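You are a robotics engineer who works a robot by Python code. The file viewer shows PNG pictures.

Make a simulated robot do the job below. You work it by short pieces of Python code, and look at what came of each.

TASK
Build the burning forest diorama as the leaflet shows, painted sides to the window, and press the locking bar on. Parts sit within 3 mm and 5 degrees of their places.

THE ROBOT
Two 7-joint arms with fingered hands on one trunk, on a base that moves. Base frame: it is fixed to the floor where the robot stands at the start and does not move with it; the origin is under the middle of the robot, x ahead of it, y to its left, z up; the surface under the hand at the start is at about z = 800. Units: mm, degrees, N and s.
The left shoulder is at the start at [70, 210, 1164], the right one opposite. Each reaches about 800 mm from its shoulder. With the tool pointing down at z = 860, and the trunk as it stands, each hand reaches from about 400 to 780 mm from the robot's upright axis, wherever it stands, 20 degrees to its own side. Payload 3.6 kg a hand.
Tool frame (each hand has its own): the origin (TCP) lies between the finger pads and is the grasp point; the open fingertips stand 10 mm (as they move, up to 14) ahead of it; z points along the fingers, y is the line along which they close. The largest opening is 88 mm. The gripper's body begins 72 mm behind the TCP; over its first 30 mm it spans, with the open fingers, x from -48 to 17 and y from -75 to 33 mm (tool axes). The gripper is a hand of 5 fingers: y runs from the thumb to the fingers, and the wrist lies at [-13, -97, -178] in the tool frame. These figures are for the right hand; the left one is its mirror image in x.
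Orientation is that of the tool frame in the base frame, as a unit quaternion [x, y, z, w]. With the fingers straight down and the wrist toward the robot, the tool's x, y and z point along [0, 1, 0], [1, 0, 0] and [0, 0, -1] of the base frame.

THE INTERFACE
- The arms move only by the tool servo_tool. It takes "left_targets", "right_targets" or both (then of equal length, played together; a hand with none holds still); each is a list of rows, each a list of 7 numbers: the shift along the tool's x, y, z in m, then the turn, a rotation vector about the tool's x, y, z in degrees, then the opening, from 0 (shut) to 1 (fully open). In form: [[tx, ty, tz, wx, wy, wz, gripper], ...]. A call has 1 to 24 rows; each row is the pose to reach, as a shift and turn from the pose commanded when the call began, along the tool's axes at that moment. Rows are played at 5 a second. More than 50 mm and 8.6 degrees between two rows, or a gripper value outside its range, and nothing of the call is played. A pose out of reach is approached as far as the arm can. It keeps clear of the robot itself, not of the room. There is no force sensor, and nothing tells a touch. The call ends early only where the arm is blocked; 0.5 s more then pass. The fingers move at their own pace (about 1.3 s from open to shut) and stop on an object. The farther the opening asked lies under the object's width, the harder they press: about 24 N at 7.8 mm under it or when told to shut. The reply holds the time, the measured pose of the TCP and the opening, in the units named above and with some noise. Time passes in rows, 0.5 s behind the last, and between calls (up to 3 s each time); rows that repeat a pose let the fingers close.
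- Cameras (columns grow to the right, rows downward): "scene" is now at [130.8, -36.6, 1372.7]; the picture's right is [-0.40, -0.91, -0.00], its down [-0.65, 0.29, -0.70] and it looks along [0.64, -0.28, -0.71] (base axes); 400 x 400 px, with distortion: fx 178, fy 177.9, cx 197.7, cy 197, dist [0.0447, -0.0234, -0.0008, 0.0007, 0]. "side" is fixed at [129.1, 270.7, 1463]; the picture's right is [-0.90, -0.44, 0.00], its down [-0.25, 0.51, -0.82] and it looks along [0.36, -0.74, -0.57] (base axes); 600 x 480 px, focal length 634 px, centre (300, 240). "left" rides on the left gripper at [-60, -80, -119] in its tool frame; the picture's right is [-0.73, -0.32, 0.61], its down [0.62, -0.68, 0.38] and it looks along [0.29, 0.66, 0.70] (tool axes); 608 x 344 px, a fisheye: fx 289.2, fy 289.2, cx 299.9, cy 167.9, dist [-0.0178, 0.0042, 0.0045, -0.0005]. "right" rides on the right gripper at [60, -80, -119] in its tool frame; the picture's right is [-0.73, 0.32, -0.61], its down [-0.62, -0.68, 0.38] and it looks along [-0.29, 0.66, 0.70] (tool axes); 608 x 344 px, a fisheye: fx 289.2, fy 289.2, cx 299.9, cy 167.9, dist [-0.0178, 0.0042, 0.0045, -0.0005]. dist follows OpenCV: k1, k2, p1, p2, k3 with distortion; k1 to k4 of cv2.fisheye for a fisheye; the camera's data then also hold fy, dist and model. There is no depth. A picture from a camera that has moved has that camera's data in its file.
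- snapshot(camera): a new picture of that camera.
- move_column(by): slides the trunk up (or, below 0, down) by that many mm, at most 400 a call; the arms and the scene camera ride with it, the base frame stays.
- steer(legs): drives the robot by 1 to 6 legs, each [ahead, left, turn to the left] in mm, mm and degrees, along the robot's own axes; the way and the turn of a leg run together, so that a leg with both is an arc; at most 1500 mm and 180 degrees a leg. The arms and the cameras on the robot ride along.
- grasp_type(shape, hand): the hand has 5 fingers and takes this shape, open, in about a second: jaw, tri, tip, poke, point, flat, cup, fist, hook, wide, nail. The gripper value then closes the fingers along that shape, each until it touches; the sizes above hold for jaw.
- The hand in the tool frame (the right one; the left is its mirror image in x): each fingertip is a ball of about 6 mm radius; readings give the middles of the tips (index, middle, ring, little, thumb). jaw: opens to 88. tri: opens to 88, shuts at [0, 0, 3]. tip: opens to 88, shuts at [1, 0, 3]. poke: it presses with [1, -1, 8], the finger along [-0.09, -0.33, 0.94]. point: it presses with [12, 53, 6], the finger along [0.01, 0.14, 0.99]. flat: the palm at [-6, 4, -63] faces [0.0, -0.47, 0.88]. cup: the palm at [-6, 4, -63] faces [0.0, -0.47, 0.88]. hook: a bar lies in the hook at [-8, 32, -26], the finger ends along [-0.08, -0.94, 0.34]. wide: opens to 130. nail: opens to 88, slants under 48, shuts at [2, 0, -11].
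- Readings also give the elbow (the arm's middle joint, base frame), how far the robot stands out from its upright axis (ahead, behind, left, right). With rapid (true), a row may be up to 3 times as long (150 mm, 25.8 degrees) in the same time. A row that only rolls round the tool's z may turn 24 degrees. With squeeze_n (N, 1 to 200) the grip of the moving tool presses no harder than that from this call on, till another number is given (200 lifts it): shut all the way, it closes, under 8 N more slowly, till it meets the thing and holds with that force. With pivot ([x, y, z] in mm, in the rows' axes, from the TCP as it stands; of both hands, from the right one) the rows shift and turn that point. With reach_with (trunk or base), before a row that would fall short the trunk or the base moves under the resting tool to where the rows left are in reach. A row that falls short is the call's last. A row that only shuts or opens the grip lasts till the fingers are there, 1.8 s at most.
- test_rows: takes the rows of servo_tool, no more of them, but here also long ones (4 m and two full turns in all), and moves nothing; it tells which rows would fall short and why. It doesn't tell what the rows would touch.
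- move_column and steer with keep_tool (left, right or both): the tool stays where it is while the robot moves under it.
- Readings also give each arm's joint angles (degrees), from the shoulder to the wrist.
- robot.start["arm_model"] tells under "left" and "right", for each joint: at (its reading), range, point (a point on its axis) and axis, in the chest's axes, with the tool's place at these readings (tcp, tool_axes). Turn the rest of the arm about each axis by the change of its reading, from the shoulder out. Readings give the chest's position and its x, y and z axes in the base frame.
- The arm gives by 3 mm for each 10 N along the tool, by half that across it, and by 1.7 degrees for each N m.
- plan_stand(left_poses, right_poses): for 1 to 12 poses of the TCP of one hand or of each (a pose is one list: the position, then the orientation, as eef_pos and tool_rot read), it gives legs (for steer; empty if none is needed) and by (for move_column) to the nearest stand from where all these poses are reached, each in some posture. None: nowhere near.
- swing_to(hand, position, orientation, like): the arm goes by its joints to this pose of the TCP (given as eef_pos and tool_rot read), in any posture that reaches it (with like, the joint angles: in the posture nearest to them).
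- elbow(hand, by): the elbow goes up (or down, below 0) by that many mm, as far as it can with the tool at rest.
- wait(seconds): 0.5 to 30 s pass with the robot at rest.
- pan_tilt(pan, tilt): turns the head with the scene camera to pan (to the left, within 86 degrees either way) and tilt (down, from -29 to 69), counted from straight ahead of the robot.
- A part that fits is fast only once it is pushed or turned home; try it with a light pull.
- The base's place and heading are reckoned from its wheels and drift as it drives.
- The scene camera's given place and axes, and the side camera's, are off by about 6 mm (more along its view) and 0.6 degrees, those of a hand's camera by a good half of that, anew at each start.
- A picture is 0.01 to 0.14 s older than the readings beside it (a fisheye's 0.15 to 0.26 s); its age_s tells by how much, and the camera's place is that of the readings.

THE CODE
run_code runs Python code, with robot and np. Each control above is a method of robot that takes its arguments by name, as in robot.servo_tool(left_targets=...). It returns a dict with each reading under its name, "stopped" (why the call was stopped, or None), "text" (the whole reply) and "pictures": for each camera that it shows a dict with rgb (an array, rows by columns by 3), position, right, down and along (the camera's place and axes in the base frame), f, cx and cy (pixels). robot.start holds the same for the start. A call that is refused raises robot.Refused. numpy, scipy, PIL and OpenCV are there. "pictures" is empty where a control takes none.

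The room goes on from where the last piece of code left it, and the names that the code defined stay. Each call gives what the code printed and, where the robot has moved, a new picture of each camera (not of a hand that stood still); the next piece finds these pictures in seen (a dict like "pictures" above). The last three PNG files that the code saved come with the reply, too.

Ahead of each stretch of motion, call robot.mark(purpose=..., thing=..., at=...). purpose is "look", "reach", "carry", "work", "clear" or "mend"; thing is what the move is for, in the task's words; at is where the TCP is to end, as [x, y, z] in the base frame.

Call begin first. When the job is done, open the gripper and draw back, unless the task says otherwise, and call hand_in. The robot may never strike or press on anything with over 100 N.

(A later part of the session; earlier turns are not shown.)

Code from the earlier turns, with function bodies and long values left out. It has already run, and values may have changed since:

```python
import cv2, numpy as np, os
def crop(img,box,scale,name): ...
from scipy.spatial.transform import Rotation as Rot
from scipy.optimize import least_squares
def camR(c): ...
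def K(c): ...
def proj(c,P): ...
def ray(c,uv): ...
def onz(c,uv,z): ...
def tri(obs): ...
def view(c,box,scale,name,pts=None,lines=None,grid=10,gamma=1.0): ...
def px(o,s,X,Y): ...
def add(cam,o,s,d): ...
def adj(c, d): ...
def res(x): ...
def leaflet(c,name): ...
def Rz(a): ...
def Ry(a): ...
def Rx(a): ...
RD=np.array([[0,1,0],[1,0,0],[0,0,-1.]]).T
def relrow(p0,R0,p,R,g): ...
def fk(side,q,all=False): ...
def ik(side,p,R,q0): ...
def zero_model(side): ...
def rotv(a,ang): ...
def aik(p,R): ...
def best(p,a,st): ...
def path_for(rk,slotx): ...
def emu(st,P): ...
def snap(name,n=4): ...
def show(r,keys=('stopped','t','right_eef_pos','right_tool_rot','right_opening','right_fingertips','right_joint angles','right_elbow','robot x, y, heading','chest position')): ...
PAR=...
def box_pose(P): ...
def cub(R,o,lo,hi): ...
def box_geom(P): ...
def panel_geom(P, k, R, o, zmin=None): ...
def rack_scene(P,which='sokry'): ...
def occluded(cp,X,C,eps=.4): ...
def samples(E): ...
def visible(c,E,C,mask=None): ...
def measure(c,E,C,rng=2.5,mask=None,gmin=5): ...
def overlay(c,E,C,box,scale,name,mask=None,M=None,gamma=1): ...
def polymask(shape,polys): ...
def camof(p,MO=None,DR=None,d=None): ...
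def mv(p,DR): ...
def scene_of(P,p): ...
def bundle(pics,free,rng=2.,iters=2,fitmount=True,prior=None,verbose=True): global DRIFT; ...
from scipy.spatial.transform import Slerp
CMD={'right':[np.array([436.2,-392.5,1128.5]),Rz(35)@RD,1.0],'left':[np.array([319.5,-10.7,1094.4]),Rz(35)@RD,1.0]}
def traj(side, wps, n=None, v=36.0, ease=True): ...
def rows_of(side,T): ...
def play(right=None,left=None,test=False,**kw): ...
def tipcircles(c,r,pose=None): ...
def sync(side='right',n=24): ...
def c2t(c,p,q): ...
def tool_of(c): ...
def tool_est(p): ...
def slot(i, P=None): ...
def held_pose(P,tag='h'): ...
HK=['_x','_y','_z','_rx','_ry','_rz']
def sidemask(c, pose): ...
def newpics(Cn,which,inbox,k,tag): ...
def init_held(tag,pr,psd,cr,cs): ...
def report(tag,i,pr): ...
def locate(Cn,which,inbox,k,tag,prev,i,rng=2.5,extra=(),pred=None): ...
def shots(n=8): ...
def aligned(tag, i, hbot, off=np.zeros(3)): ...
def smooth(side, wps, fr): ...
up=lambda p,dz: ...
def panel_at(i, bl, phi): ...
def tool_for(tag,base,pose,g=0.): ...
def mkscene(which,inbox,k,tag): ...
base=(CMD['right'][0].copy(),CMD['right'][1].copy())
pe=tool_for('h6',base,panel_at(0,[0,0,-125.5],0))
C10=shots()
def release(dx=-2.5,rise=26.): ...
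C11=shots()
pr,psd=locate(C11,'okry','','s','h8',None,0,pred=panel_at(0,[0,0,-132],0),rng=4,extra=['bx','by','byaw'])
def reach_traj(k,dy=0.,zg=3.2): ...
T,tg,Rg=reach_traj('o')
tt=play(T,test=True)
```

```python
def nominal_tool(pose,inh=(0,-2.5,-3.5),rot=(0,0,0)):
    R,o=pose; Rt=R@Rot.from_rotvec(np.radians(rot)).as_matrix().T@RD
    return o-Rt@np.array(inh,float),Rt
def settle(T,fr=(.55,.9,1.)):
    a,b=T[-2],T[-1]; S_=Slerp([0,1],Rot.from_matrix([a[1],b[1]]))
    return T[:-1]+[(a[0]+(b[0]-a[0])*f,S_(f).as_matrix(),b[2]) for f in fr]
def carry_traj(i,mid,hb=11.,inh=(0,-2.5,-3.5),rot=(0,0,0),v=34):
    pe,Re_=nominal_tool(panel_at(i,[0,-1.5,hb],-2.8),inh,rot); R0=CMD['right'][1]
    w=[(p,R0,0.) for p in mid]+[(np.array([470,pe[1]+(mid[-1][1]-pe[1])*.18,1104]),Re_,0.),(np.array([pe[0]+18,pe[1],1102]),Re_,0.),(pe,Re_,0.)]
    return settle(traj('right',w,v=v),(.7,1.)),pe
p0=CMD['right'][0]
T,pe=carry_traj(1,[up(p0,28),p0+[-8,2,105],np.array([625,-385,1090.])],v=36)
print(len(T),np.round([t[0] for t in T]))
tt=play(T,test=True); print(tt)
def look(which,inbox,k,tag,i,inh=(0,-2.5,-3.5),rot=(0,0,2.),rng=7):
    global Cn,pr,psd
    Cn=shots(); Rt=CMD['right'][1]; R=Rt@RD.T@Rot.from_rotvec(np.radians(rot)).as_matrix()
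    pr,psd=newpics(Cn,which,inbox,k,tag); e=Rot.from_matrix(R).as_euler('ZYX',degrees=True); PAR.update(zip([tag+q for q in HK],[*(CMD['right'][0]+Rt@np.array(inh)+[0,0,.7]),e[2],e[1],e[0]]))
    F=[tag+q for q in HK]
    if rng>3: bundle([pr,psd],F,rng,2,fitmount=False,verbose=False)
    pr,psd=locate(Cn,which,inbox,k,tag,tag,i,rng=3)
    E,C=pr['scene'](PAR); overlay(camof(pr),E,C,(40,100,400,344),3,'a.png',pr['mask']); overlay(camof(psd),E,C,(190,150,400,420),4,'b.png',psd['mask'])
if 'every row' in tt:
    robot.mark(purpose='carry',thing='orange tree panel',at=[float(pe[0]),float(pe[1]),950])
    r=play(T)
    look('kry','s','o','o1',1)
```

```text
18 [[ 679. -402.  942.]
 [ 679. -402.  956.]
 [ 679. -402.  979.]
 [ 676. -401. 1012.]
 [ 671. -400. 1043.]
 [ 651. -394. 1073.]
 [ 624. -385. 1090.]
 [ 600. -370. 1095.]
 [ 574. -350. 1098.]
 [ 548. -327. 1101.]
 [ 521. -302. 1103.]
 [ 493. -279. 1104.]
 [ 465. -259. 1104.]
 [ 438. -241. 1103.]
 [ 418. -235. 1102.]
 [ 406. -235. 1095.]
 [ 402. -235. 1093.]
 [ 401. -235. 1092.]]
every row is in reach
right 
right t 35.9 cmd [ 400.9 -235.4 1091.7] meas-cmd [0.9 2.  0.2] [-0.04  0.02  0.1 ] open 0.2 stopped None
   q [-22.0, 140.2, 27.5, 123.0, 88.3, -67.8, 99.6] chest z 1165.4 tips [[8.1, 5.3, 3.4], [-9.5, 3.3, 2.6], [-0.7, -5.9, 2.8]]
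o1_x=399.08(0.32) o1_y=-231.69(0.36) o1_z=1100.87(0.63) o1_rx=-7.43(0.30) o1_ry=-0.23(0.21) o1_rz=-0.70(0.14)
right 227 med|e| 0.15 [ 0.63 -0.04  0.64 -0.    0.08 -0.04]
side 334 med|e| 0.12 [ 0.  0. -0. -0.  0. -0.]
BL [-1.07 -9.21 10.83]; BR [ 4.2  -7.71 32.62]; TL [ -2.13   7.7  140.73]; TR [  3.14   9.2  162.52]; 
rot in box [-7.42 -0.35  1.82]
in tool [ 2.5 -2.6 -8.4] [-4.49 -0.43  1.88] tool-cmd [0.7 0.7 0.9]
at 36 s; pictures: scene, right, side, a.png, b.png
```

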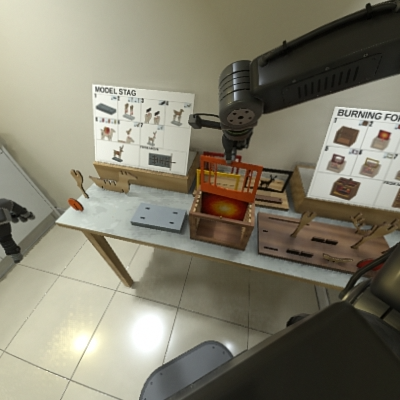

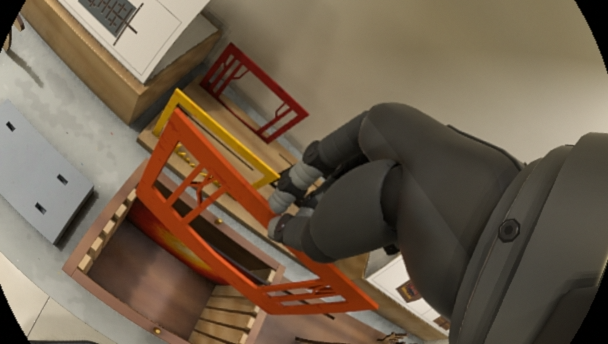

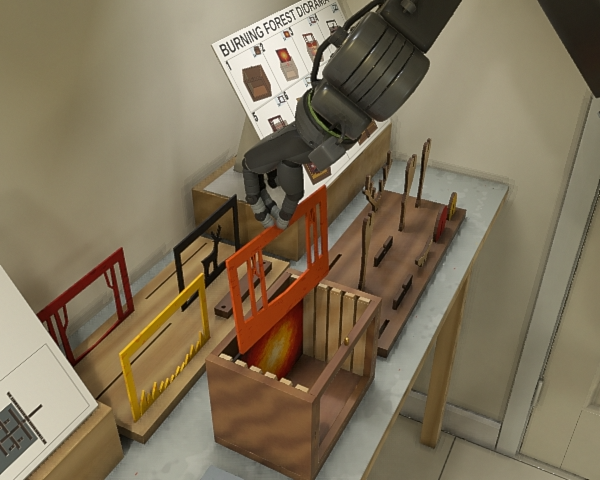

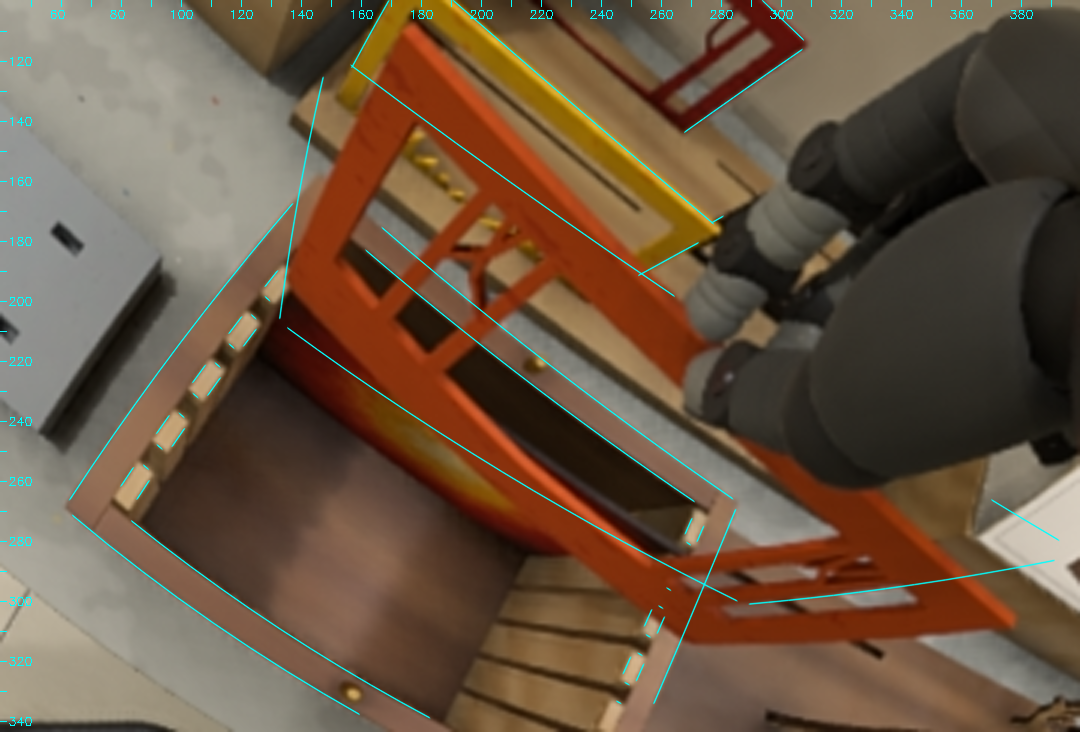

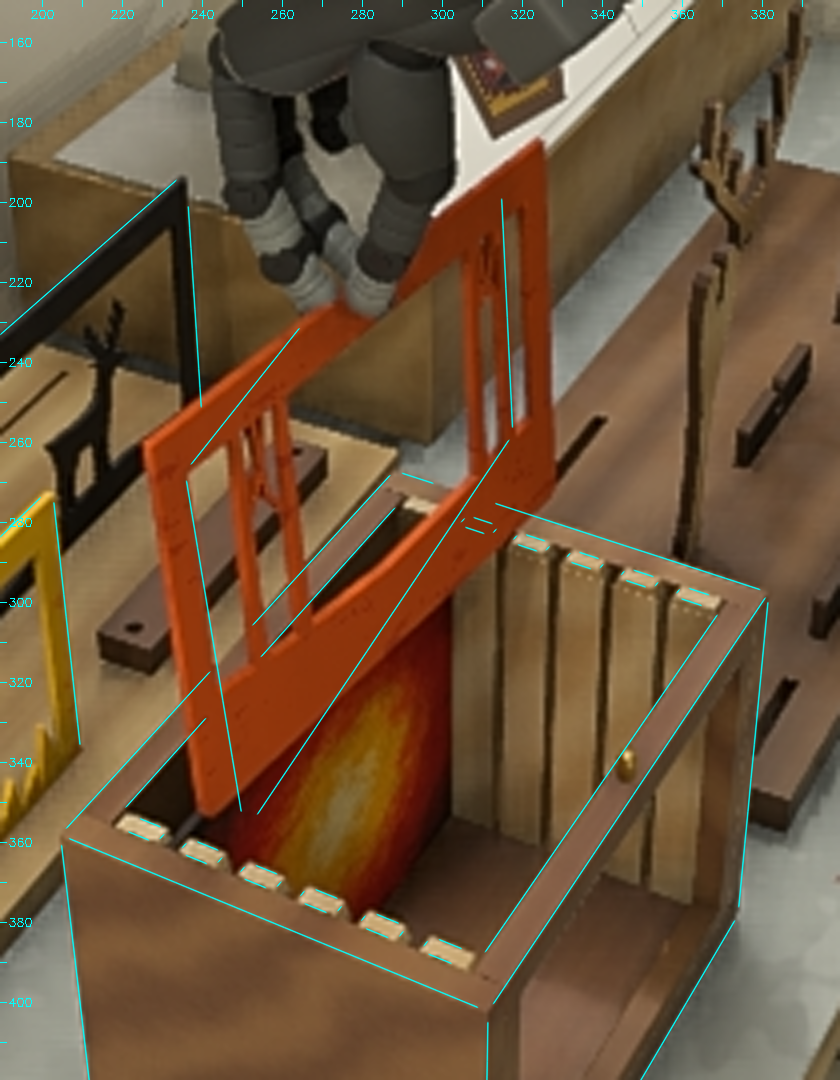

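```python
def refit(which,inbox,k,tag,i,cr,cs):
    global pr,psd
    pr,psd=newpics(Cn,which,inbox,k,tag)
    init_held(tag,pr,psd,{n:px((40,100),3,*v) for n,v in cr.items()},{n:px((190,150),4,*v) for n,v in cs.items()})
    pr,psd=locate(Cn,which,inbox,k,tag,tag,i,rng=2.5)
    E,C=pr['scene'](PAR); overlay(camof(pr),E,C,(40,100,400,344),3,'a.png',pr['mask']); overlay(camof(psd),E,C,(190,150,400,420),4,'b.png',psd['mask'])
refit('kry','s','o','o1',1,dict(TL=(402,35),BL=(288,280),BR=(680,642),TR=(1012,626)),dict(TL=(150,445),BL=(207,818),BR=(556,492),TR=(543,142)))
view(Cn['right'],(240,160,340,270),9,'c.png')
```

```text
[ 3.9910e+02 -2.3600e+02  1.0941e+03 -2.8000e+00  9.0000e-01 -1.0700e+01] [ 0.8 -1.2 -0.3  0.3  2.2 -0.1  0.4  0.4  1.1  0.9 -0.3  2.1 -0.6  1.7
  0.9  0.1]
o1_x=399.52(0.22) o1_y=-236.20(0.27) o1_z=1094.65(0.30) o1_rx=-3.04(0.15) o1_ry=1.03(0.10) o1_rz=-10.75(0.10)
right 257 med|e| 0.13 [ 0.66 -0.23  0.66 -0.03  0.08 -0.06]
side 354 med|e| 0.11 [ 0.  0. -0. -0.  0. -0.]
BL [ 9.78 -3.56 10.14]; BR [-14.11  -1.62  19.08]; TL [ 13.09   2.99 140.93]; TR [-10.8    4.93 149.88]; 
rot in box [-2.96  1.24 -8.19]
in tool [-1.7 -2.1 -1.9] [-0.02  1.39 -8.09] tool-cmd [0.8 0.7 1. ]
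at 36 s; pictures: a.png, b.png, c.png
```

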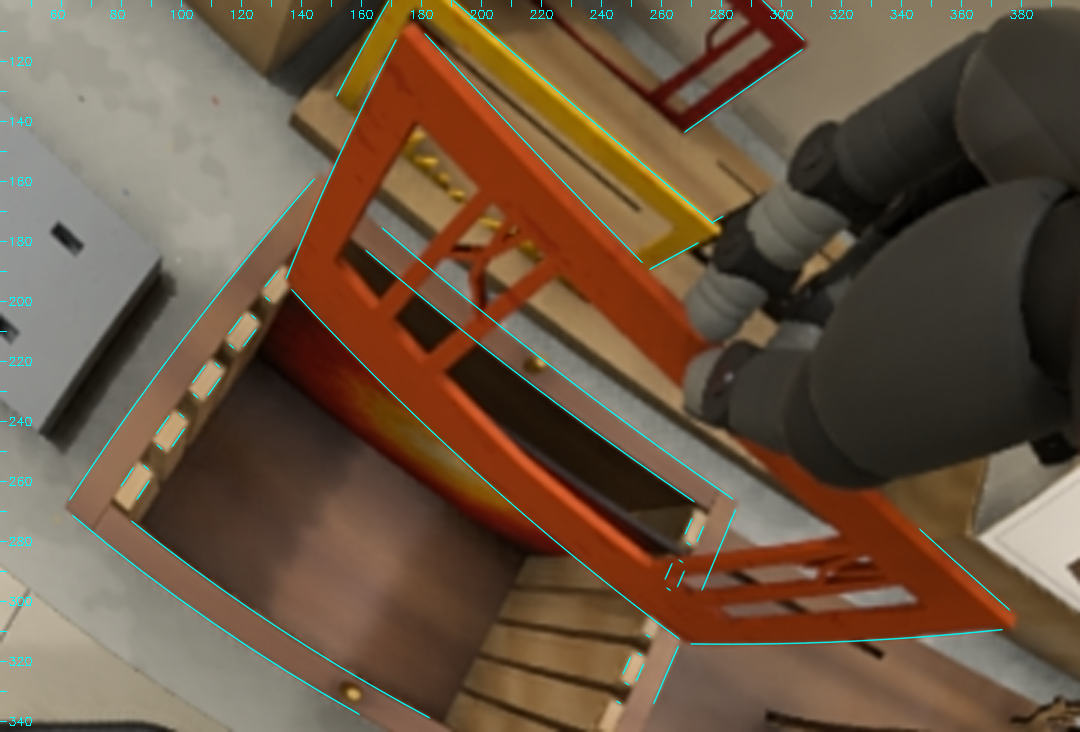

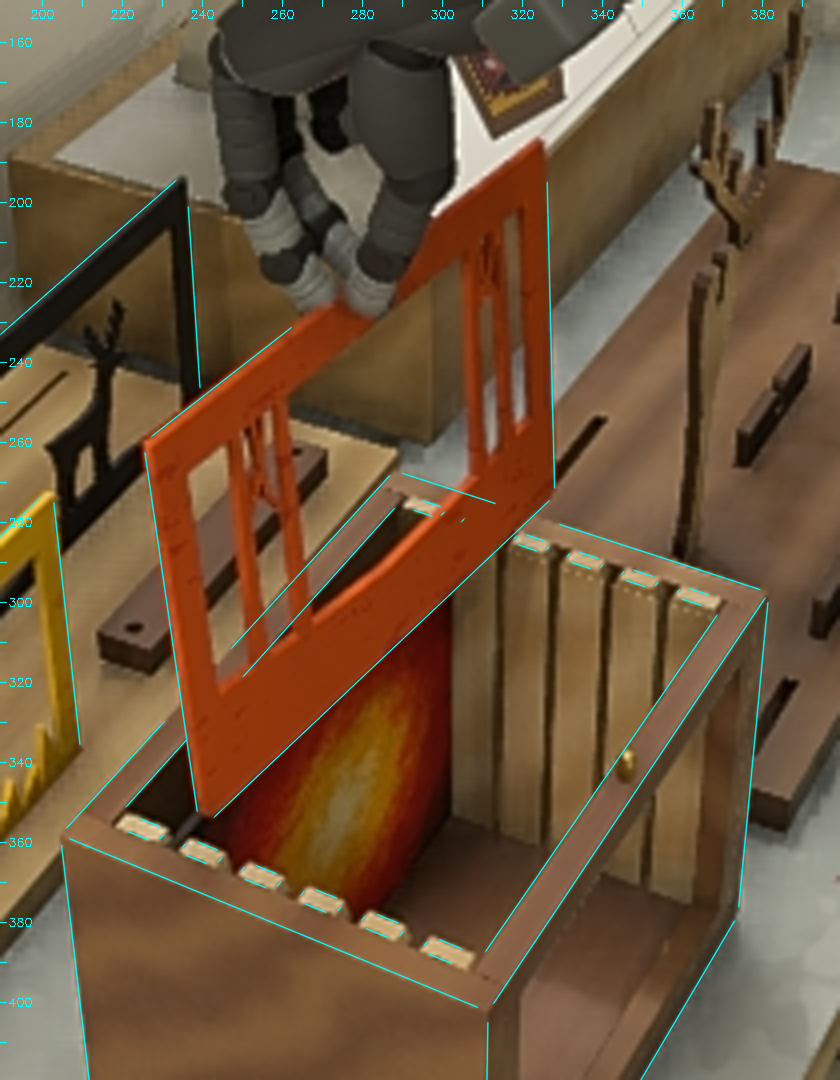

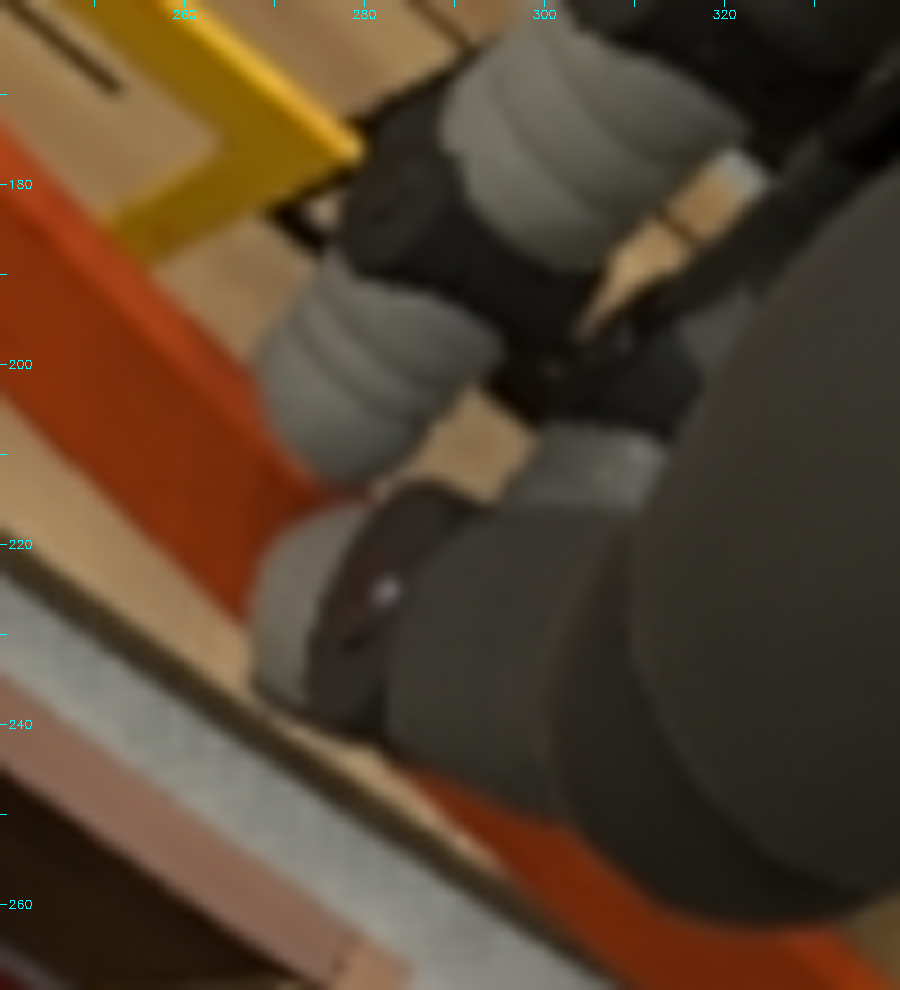

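```python
def align(which,inbox,k,tag,tag2,i,hb=3.,fr=(.2,.55,.85,.97,1.)):
    global pr,psd,Cn
    base=(CMD['right'][0].copy(),CMD['right'][1].copy())
    pred=panel_at(i,[0,-1.6,hb],-2.8)
    T=smooth('right',[tool_for(tag,base,pred)],fr)
    tt=play(T,test=True)
    if 'every row' not in tt: print(tt); return
    play(T); Cn=shots()
    pr,psd=locate(Cn,which,inbox,k,tag2,None,i,pred=pred,rng=3.5)
    E,C=pr['scene'](PAR); overlay(camof(pr),E,C,(40,100,400,344),3,'a.png',pr['mask']); overlay(camof(psd),E,C,(190,150,400,420),4,'b.png',psd['mask'])
align('kry','s','o','o1','o2',1)
```

```text
right t 37.3 cmd [ 399.7 -234.2 1084.3] meas-cmd [ 1.2 -0.5  2. ] [-0.11  0.04  0.02] open 0.7 stopped None
   q [-22.5, 135.2, 28.8, 125.8, 82.6, -66.5, 94.6] chest z 1163.6 tips [[6.6, 5.8, 2.6], [-11.2, 2.7, 2.1], [-0.7, -5.9, 2.8]]
o2_x=397.00(0.26) o2_y=-233.64(0.38) o2_z=1089.92(0.39) o2_rx=-3.87(0.19) o2_ry=-0.72(0.11) o2_rz=-4.68(0.10)
right 232 med|e| 0.18 [ 0.48 -0.75  0.14 -0.02  0.03 -0.  ]
side 354 med|e| 0.12 [ 0.  0. -0. -0.  0. -0.]
BL [ 3.06 -2.75  4.29]; BR [-3.39 -2.24 15.67]; TL [  1.74   6.16 134.98]; TR [ -4.71   6.66 146.36]; 
rot in box [-3.88 -0.65 -2.17]
in tool [ 0.6 -3.3 -4.4] [ -1.07   0.86 -10.21] tool-cmd [0.7 0.1 1.3]
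at 37 s; pictures: scene, right, side, a.png, b.png
```

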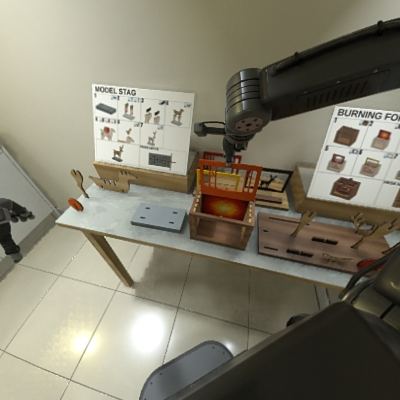

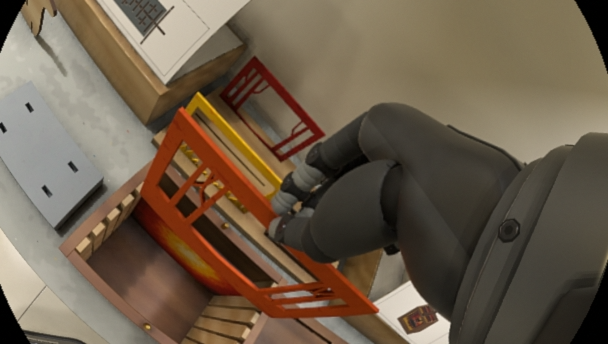

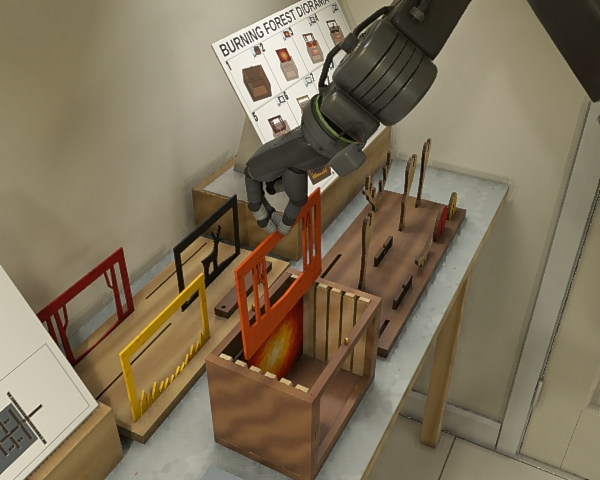

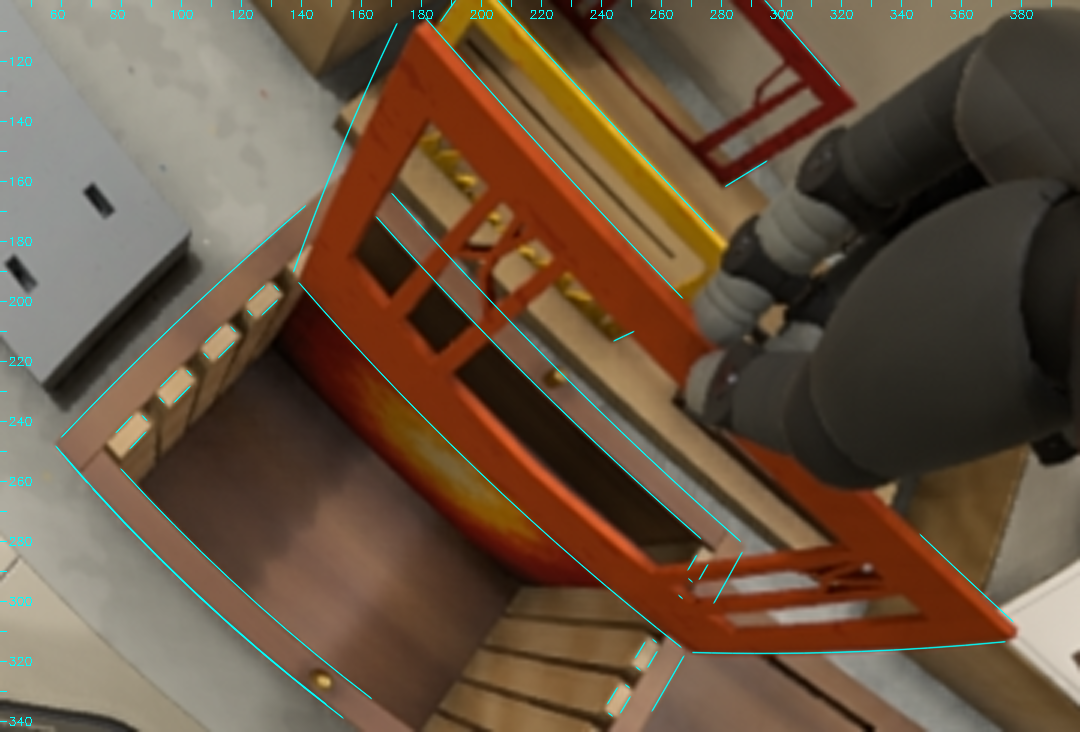

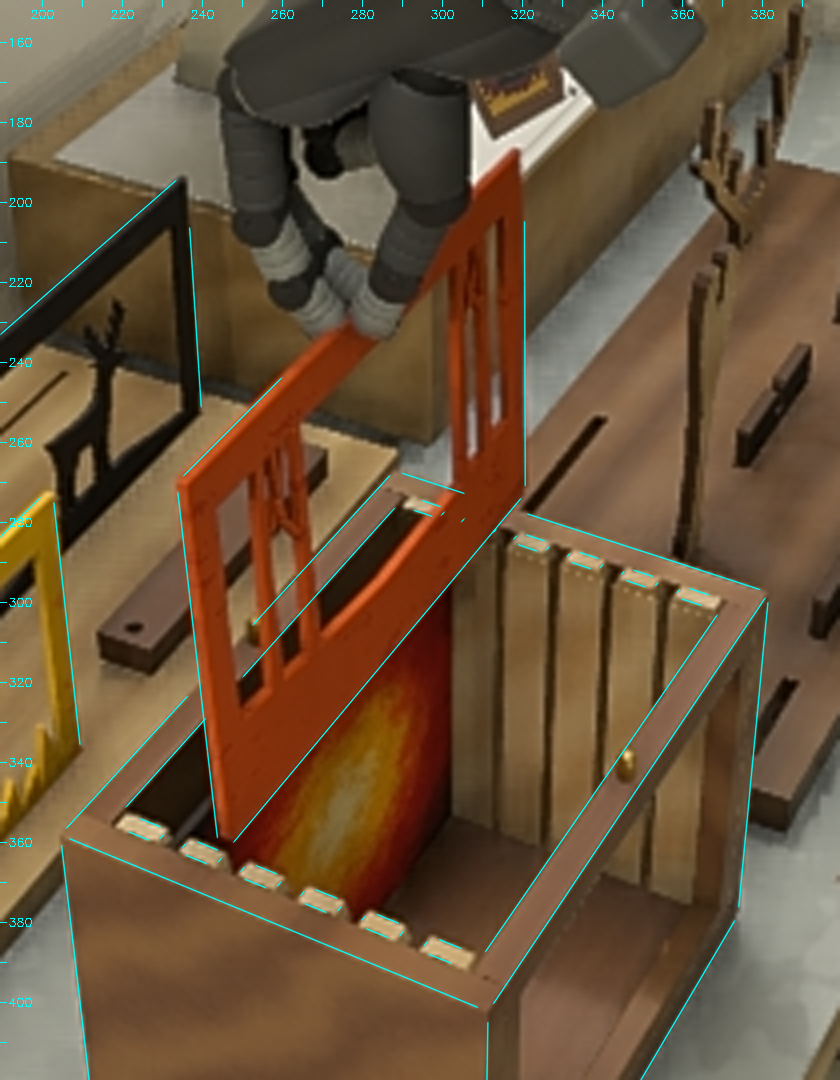

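```python
refit('kry','s','o','o2',1,dict(TL=(418,30),BL=(298,280),BR=(682,652),TR=(1014,638)),dict(TL=(185,487),BL=(225,843),BR=(522,497),TR=(519,152)))
view(Cn['right'],(240,160,340,270),9,'c.png')
```

```text
[ 3.9890e+02 -2.3710e+02  1.0863e+03 -3.3000e+00 -3.0000e-01 -4.6000e+00] [ 0.5 -0.9  0.5 -0.4  2.  -0.5 -0.4 -0.2  0.9 -0.1  1.   2.   0.6  0.7
  0.9  0.5]
o2_x=398.67(0.21) o2_y=-236.33(0.28) o2_z=1087.62(0.32) o2_rx=-3.74(0.15) o2_ry=-0.43(0.11) o2_rz=-4.73(0.09)
right 238 med|e| 0.16 [ 0.52 -0.84  0.12 -0.04  0.03 -0.01]
side 354 med|e| 0.11 [ 0.  0. -0. -0.  0. -0.]
BL [ 4.2  -5.03  2.15]; BR [-2.32 -4.55 13.15]; TL [  3.56   3.55 132.87]; TR [ -2.96   4.04 143.87]; 
rot in box [-3.75 -0.35 -2.21]
in tool [-2.2 -2.  -1.9] [ -0.91   1.14 -10.23] tool-cmd [0.7 0.1 1.4]
at 37 s; pictures: a.png, b.png, c.png
```

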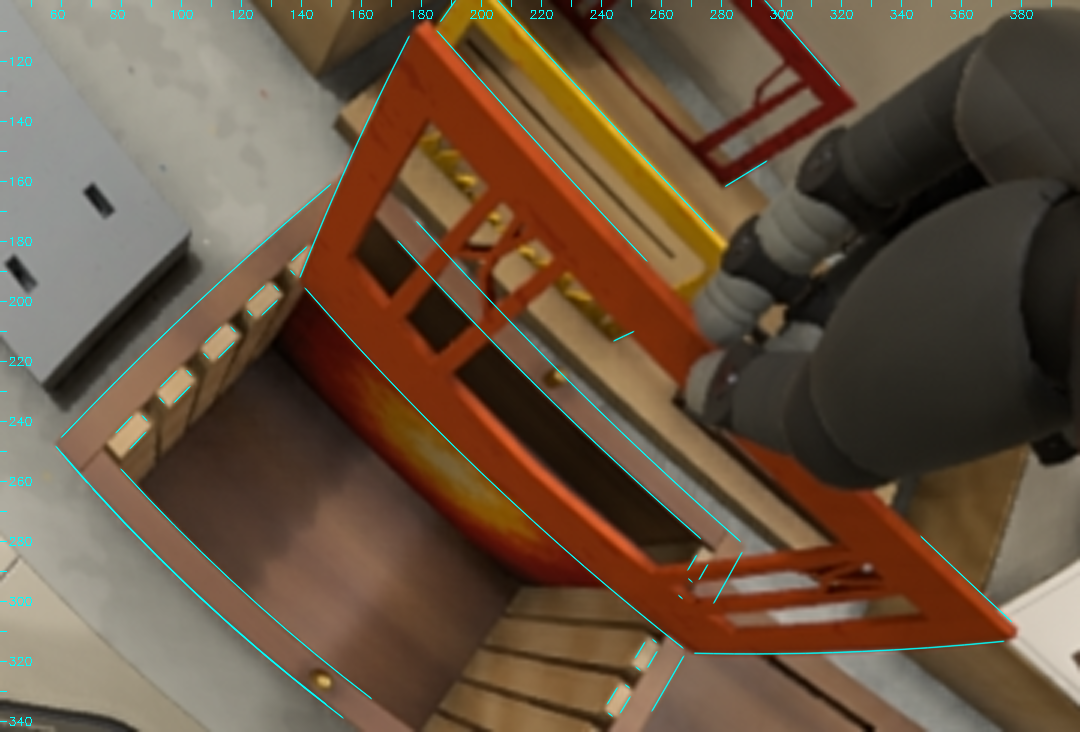

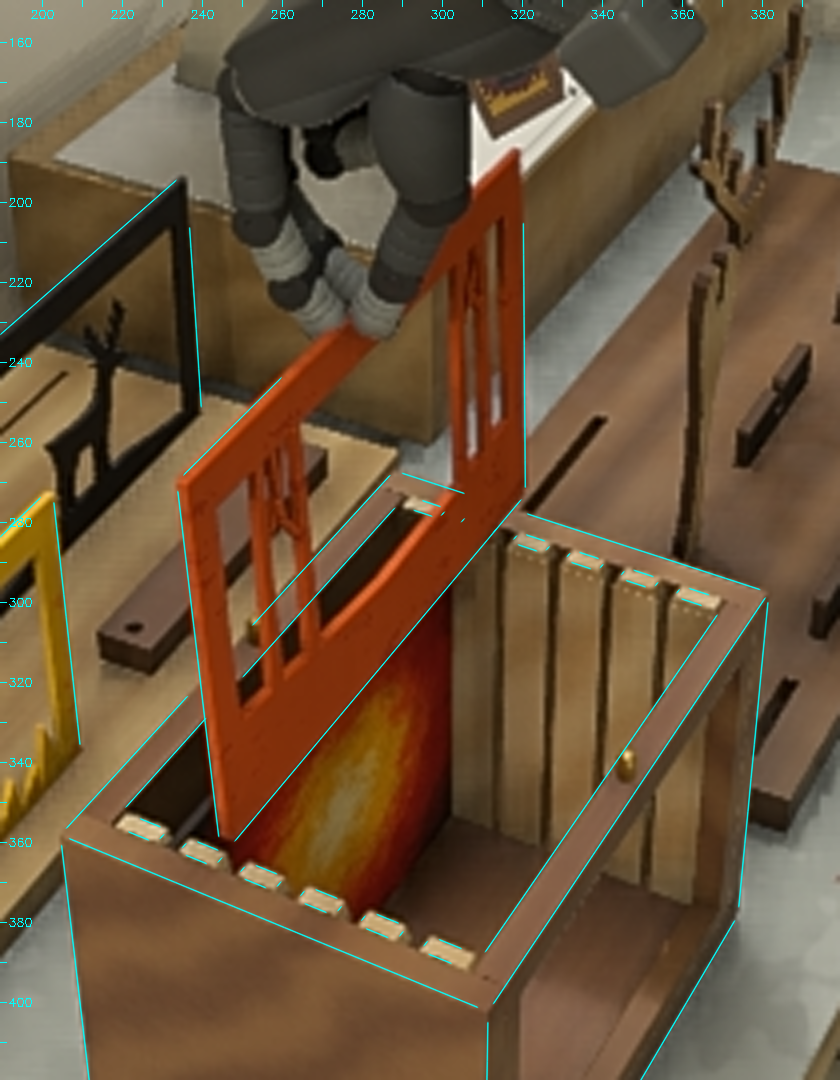

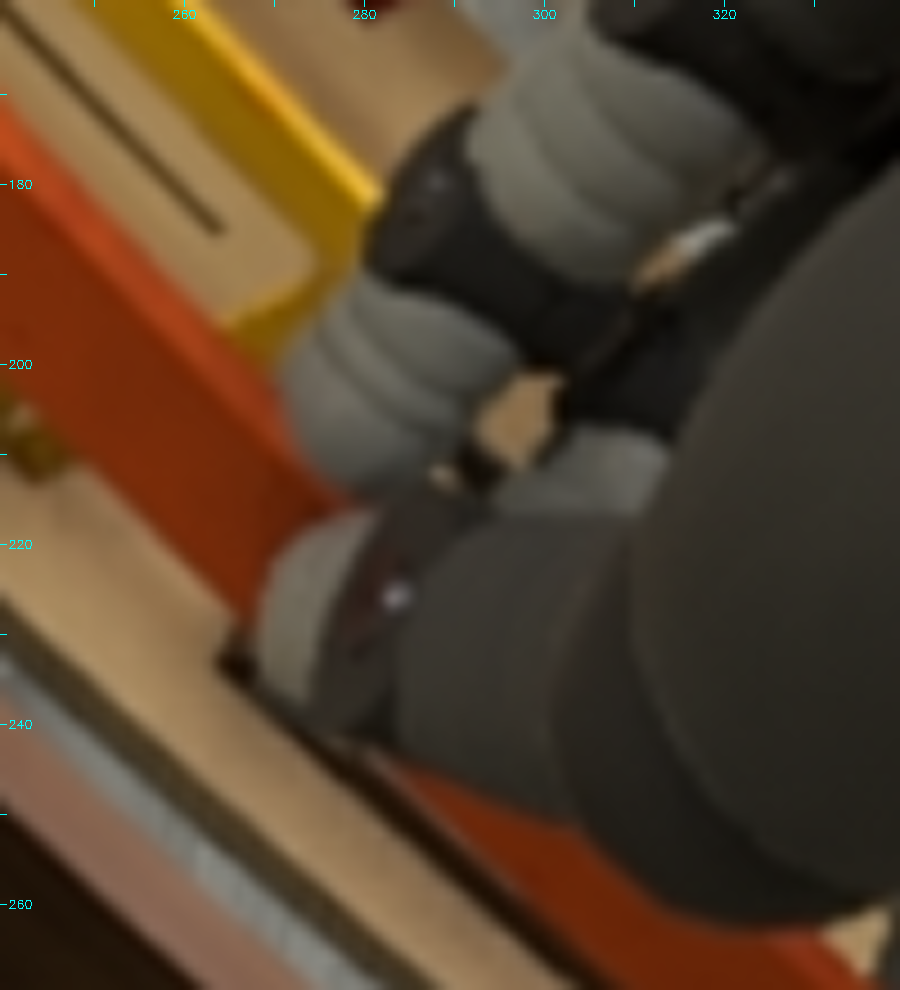

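```python
align('kry','s','o','o2','o3',1,hb=2.5,fr=(.45,.85,1.))
view(Cn['right'],(240,160,340,270),9,'c.png')
```

```text
right t 38.2 cmd [ 399.4 -233.  1083.4] meas-cmd [-0.1  1.7  0.9] [ 0.03 -0.06 -0.15] open 0.2 stopped None
   q [-22.3, 133.6, 28.6, 126.0, 81.9, -64.9, 92.7] chest z 1163.6 tips [[7.0, 5.9, 2.8], [-11.2, 2.7, 2.1], [-1.3, -6.4, 1.8]]
o3_x=399.64(0.22) o3_y=-235.93(0.29) o3_z=1085.88(0.34) o3_rx=-2.90(0.18) o3_ry=-0.32(0.10) o3_rz=-0.42(0.10)
right 225 med|e| 0.21 [-0.31 -0.35  0.56 -0.22  0.12  0.08]
side 354 med|e| 0.11 [ 0.  0. -0. -0.  0. -0.]
BL [-0.86 -2.51  1.54]; BR [ 5.29 -2.18 10.06]; TL [ -1.82   4.08 132.37]; TR [  4.32   4.41 140.89]; 
rot in box [-2.89 -0.37  2.1 ]
in tool [-2.2 -2.1 -1.4] [-1.11  0.74 -7.97] tool-cmd [ 2.1 -0.5  1.1]
at 38 s; pictures: scene, side, a.png, b.png, c.png
```

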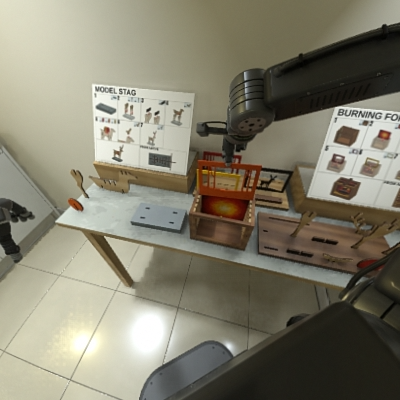

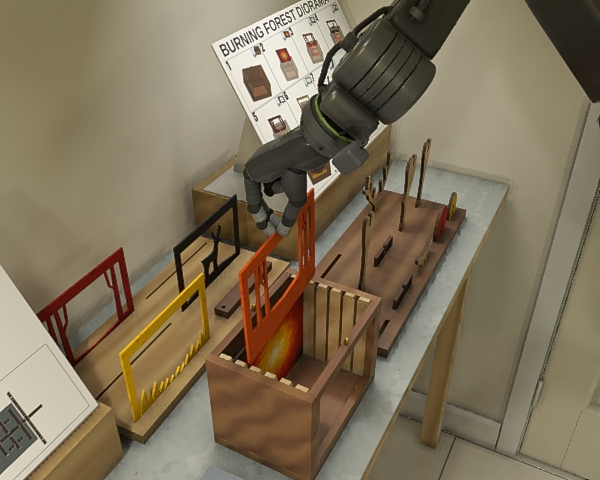

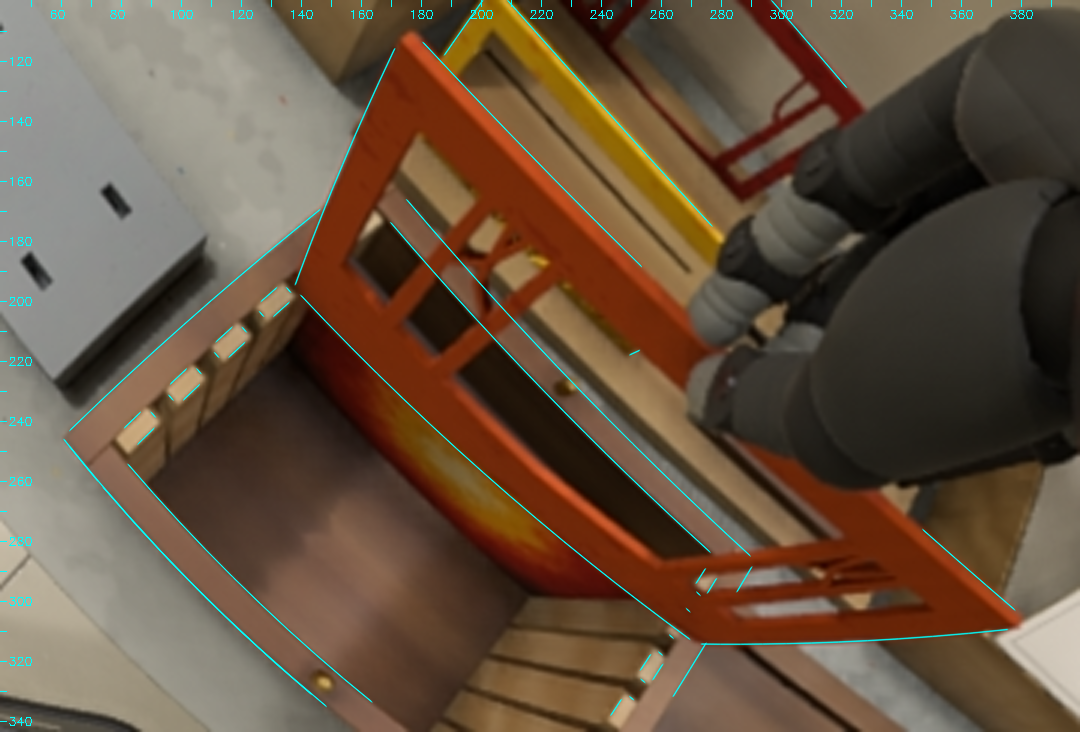

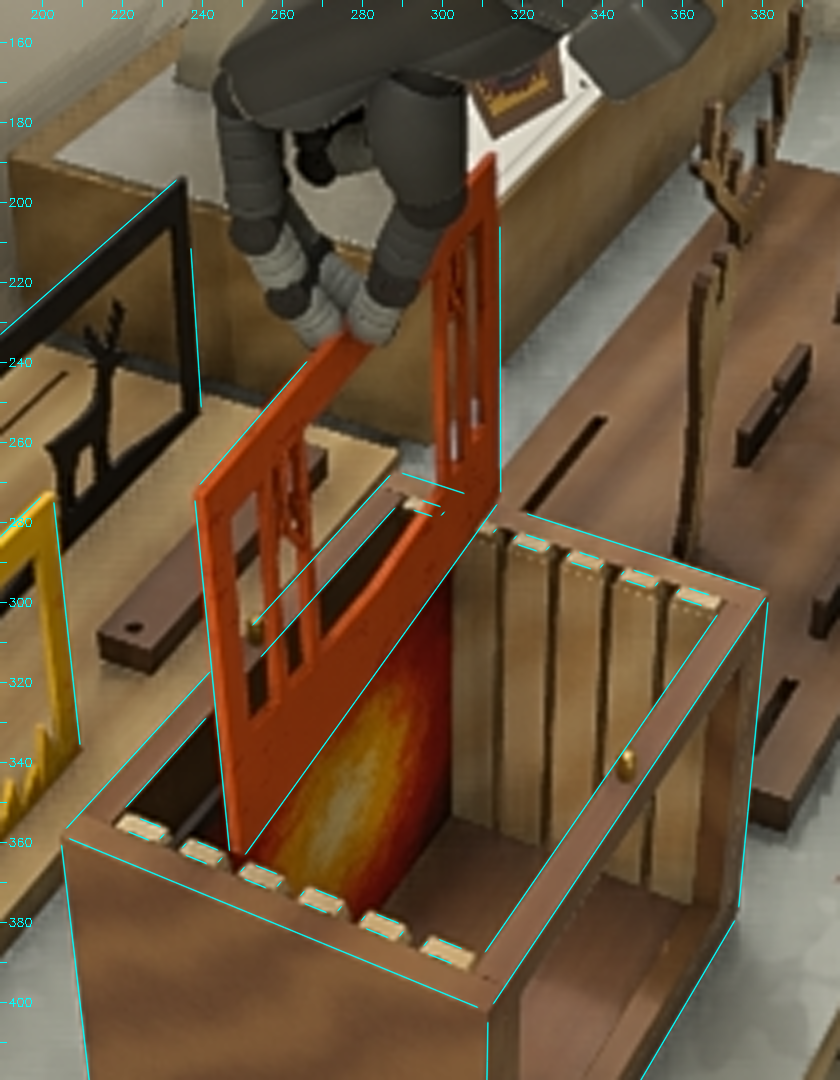

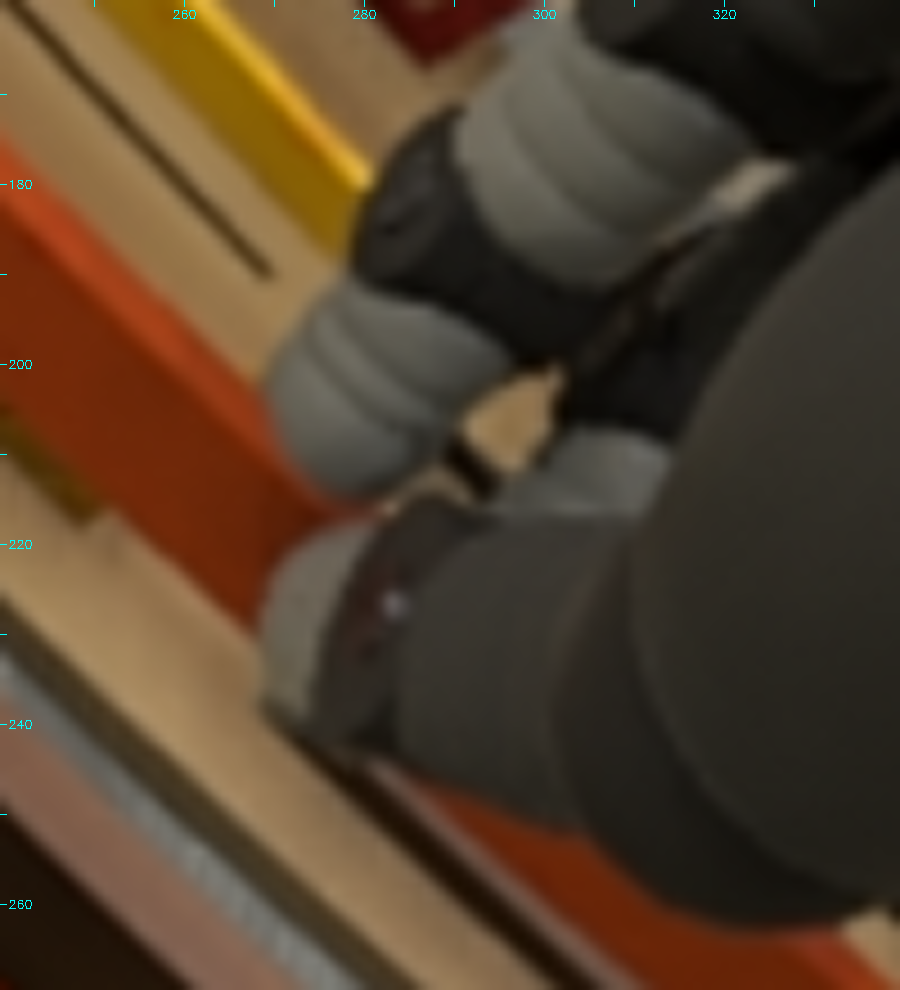

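```python
def step(which,inbox,k,tag,tag2,i,seq,extra=(),rng=3.5,**kw):
    global pr,psd,Cn
    base=(CMD['right'][0].copy(),CMD['right'][1].copy())
    T=[tool_for(tag,base,panel_at(i,b,f)) for b,f in seq]
    tt=play(T,test=True)
    if 'every row' not in tt: print(tt); return
    play(T,**kw); Cn=shots()
    autofit(which,inbox,k,tag2,i,panel_at(i,*seq[-1]),extra)
def autofit(which,inbox,k,tag,i,pred,extra=(),starts=None):
    global pr,psd
    pr,psd=newpics(Cn,which,inbox,k,tag); F=[tag+q for q in HK]
    def setp(R,o): e=Rot.from_matrix(R).as_euler('ZYX',degrees=True); PAR.update(zip(F,[*o,e[2],e[1],e[0]]))
    # camera jitter from the fixed things first
    sc0=mkscene(which,inbox,k,tag); setp(*pred)
    pr['scene']=lambda P:([e for e in sc0(P)[0] if not(e[0][0]=='p' and e[0][2]==k)],sc0(P)[1]); bundle([pr],[],3,2,fitmount=False,verbose=False); pr['scene']=sc0
    cams=[camof(pr),camof(psd)]; masks=[pr['mask'],psd['mask']]; Cst=mkscene(which,inbox,None,tag)(PAR)[1]; best_=None
    for dyaw,drol in (starts or [(0,0),(-3,0),(3,0),(0,-2),(0,2)]):
        setp(Rz(dyaw)@pred[0]@Rx(drol),pred[1]); x=np.array([PAR[f] for f in F])
        def geo(x):
            P=dict(PAR); P.update(zip(F,x)); e,c=panel_geom(P,k,*held_pose(P,tag)); return e,c+Cst
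        for rg in(7,5,3,2):
            E,C=geo(x); Ms=[measure(c,E,C,rg,m,gmin=8) for c,m in zip(cams,masks)]
            def f(y):
                X=samples(geo(y)[0])[0]
                return np.concatenate([((proj(c,X[M['sel']])-M['m'])*M['n']).sum(1)*M['w'] for c,M in zip(cams,Ms)]+[(y-x)*.05])
            x=least_squares(f,x,loss='cauchy',f_scale=rg/4,max_nfev=10).x
        E,C=geo(x); sc=0
        for c,m in zip(cams,masks):
            M=measure(c,E,C,1.5,m,gmin=8); e=((proj(c,samples(E)[0][M['sel']])-M['m'])*M['n']).sum(1); sc+=(M['w']*np.exp(-(e/.5)**2)).sum()
        if best_ is None or sc>best_[0]: best_=(sc,x)
    PAR.update(zip(F,best_[1])); bundle([pr,psd],F+list(extra),1.5,2,fitmount=False); report(tag,i,pr)
    E,C=pr['scene'](PAR); overlay(camof(pr),E,C,(40,100,400,344),3,'a.png',pr['mask']); overlay(camof(psd),E,C,(190,150,400,420),4,'b.png',psd['mask'])
step('kry','s','o','o3','o4',1,[([0,-1.8,.8],-2.9),([0,-1.6,-2],-2.9),([0,-.6,-4],-2.9),([0,1.2,-5],-2.9),([0,1.8,-5.3],-2.9)])
```

```text
right t 39.6 cmd [ 398.4 -228.6 1076.6] meas-cmd [-0.3 -0.4  2.7] [ 0.19 -0.39  0.1 ] open 0.2 stopped None
   q [-24.2, 134.4, 29.7, 126.1, 81.3, -66.1, 95.9] chest z 1164.5 tips [[5.6, 4.9, 2.4], [-11.2, 2.7, 2.1], [-1.3, -6.4, 1.8]]
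o4_x=397.29(0.21) o4_y=-233.34(0.27) o4_z=1081.20(0.34) o4_rx=-1.76(0.15) o4_ry=-0.14(0.11) o4_rz=-1.68(0.09)
right 227 med|e| 0.17 [ 1.16 -0.26 -0.08 -0.1   0.08 -0.  ]
side 349 med|e| 0.12 [ 0.  0. -0. -0.  0. -0.]
BL [-2.08  2.66 -1.57]; BR [0.42 2.76 3.6 ]; TL [ -2.46   6.67 129.37]; TR [3.0000e-02 6.7700e+00 1.3454e+02]; 
rot in box [-1.76 -0.15  0.85]
in tool [-2.7 -2.2 -1.8] [-0.04  0.74 -7.51] tool-cmd [ 0.8 -1.9  2.7]
at 40 s; pictures: scene, right, side, a.png, b.png
```

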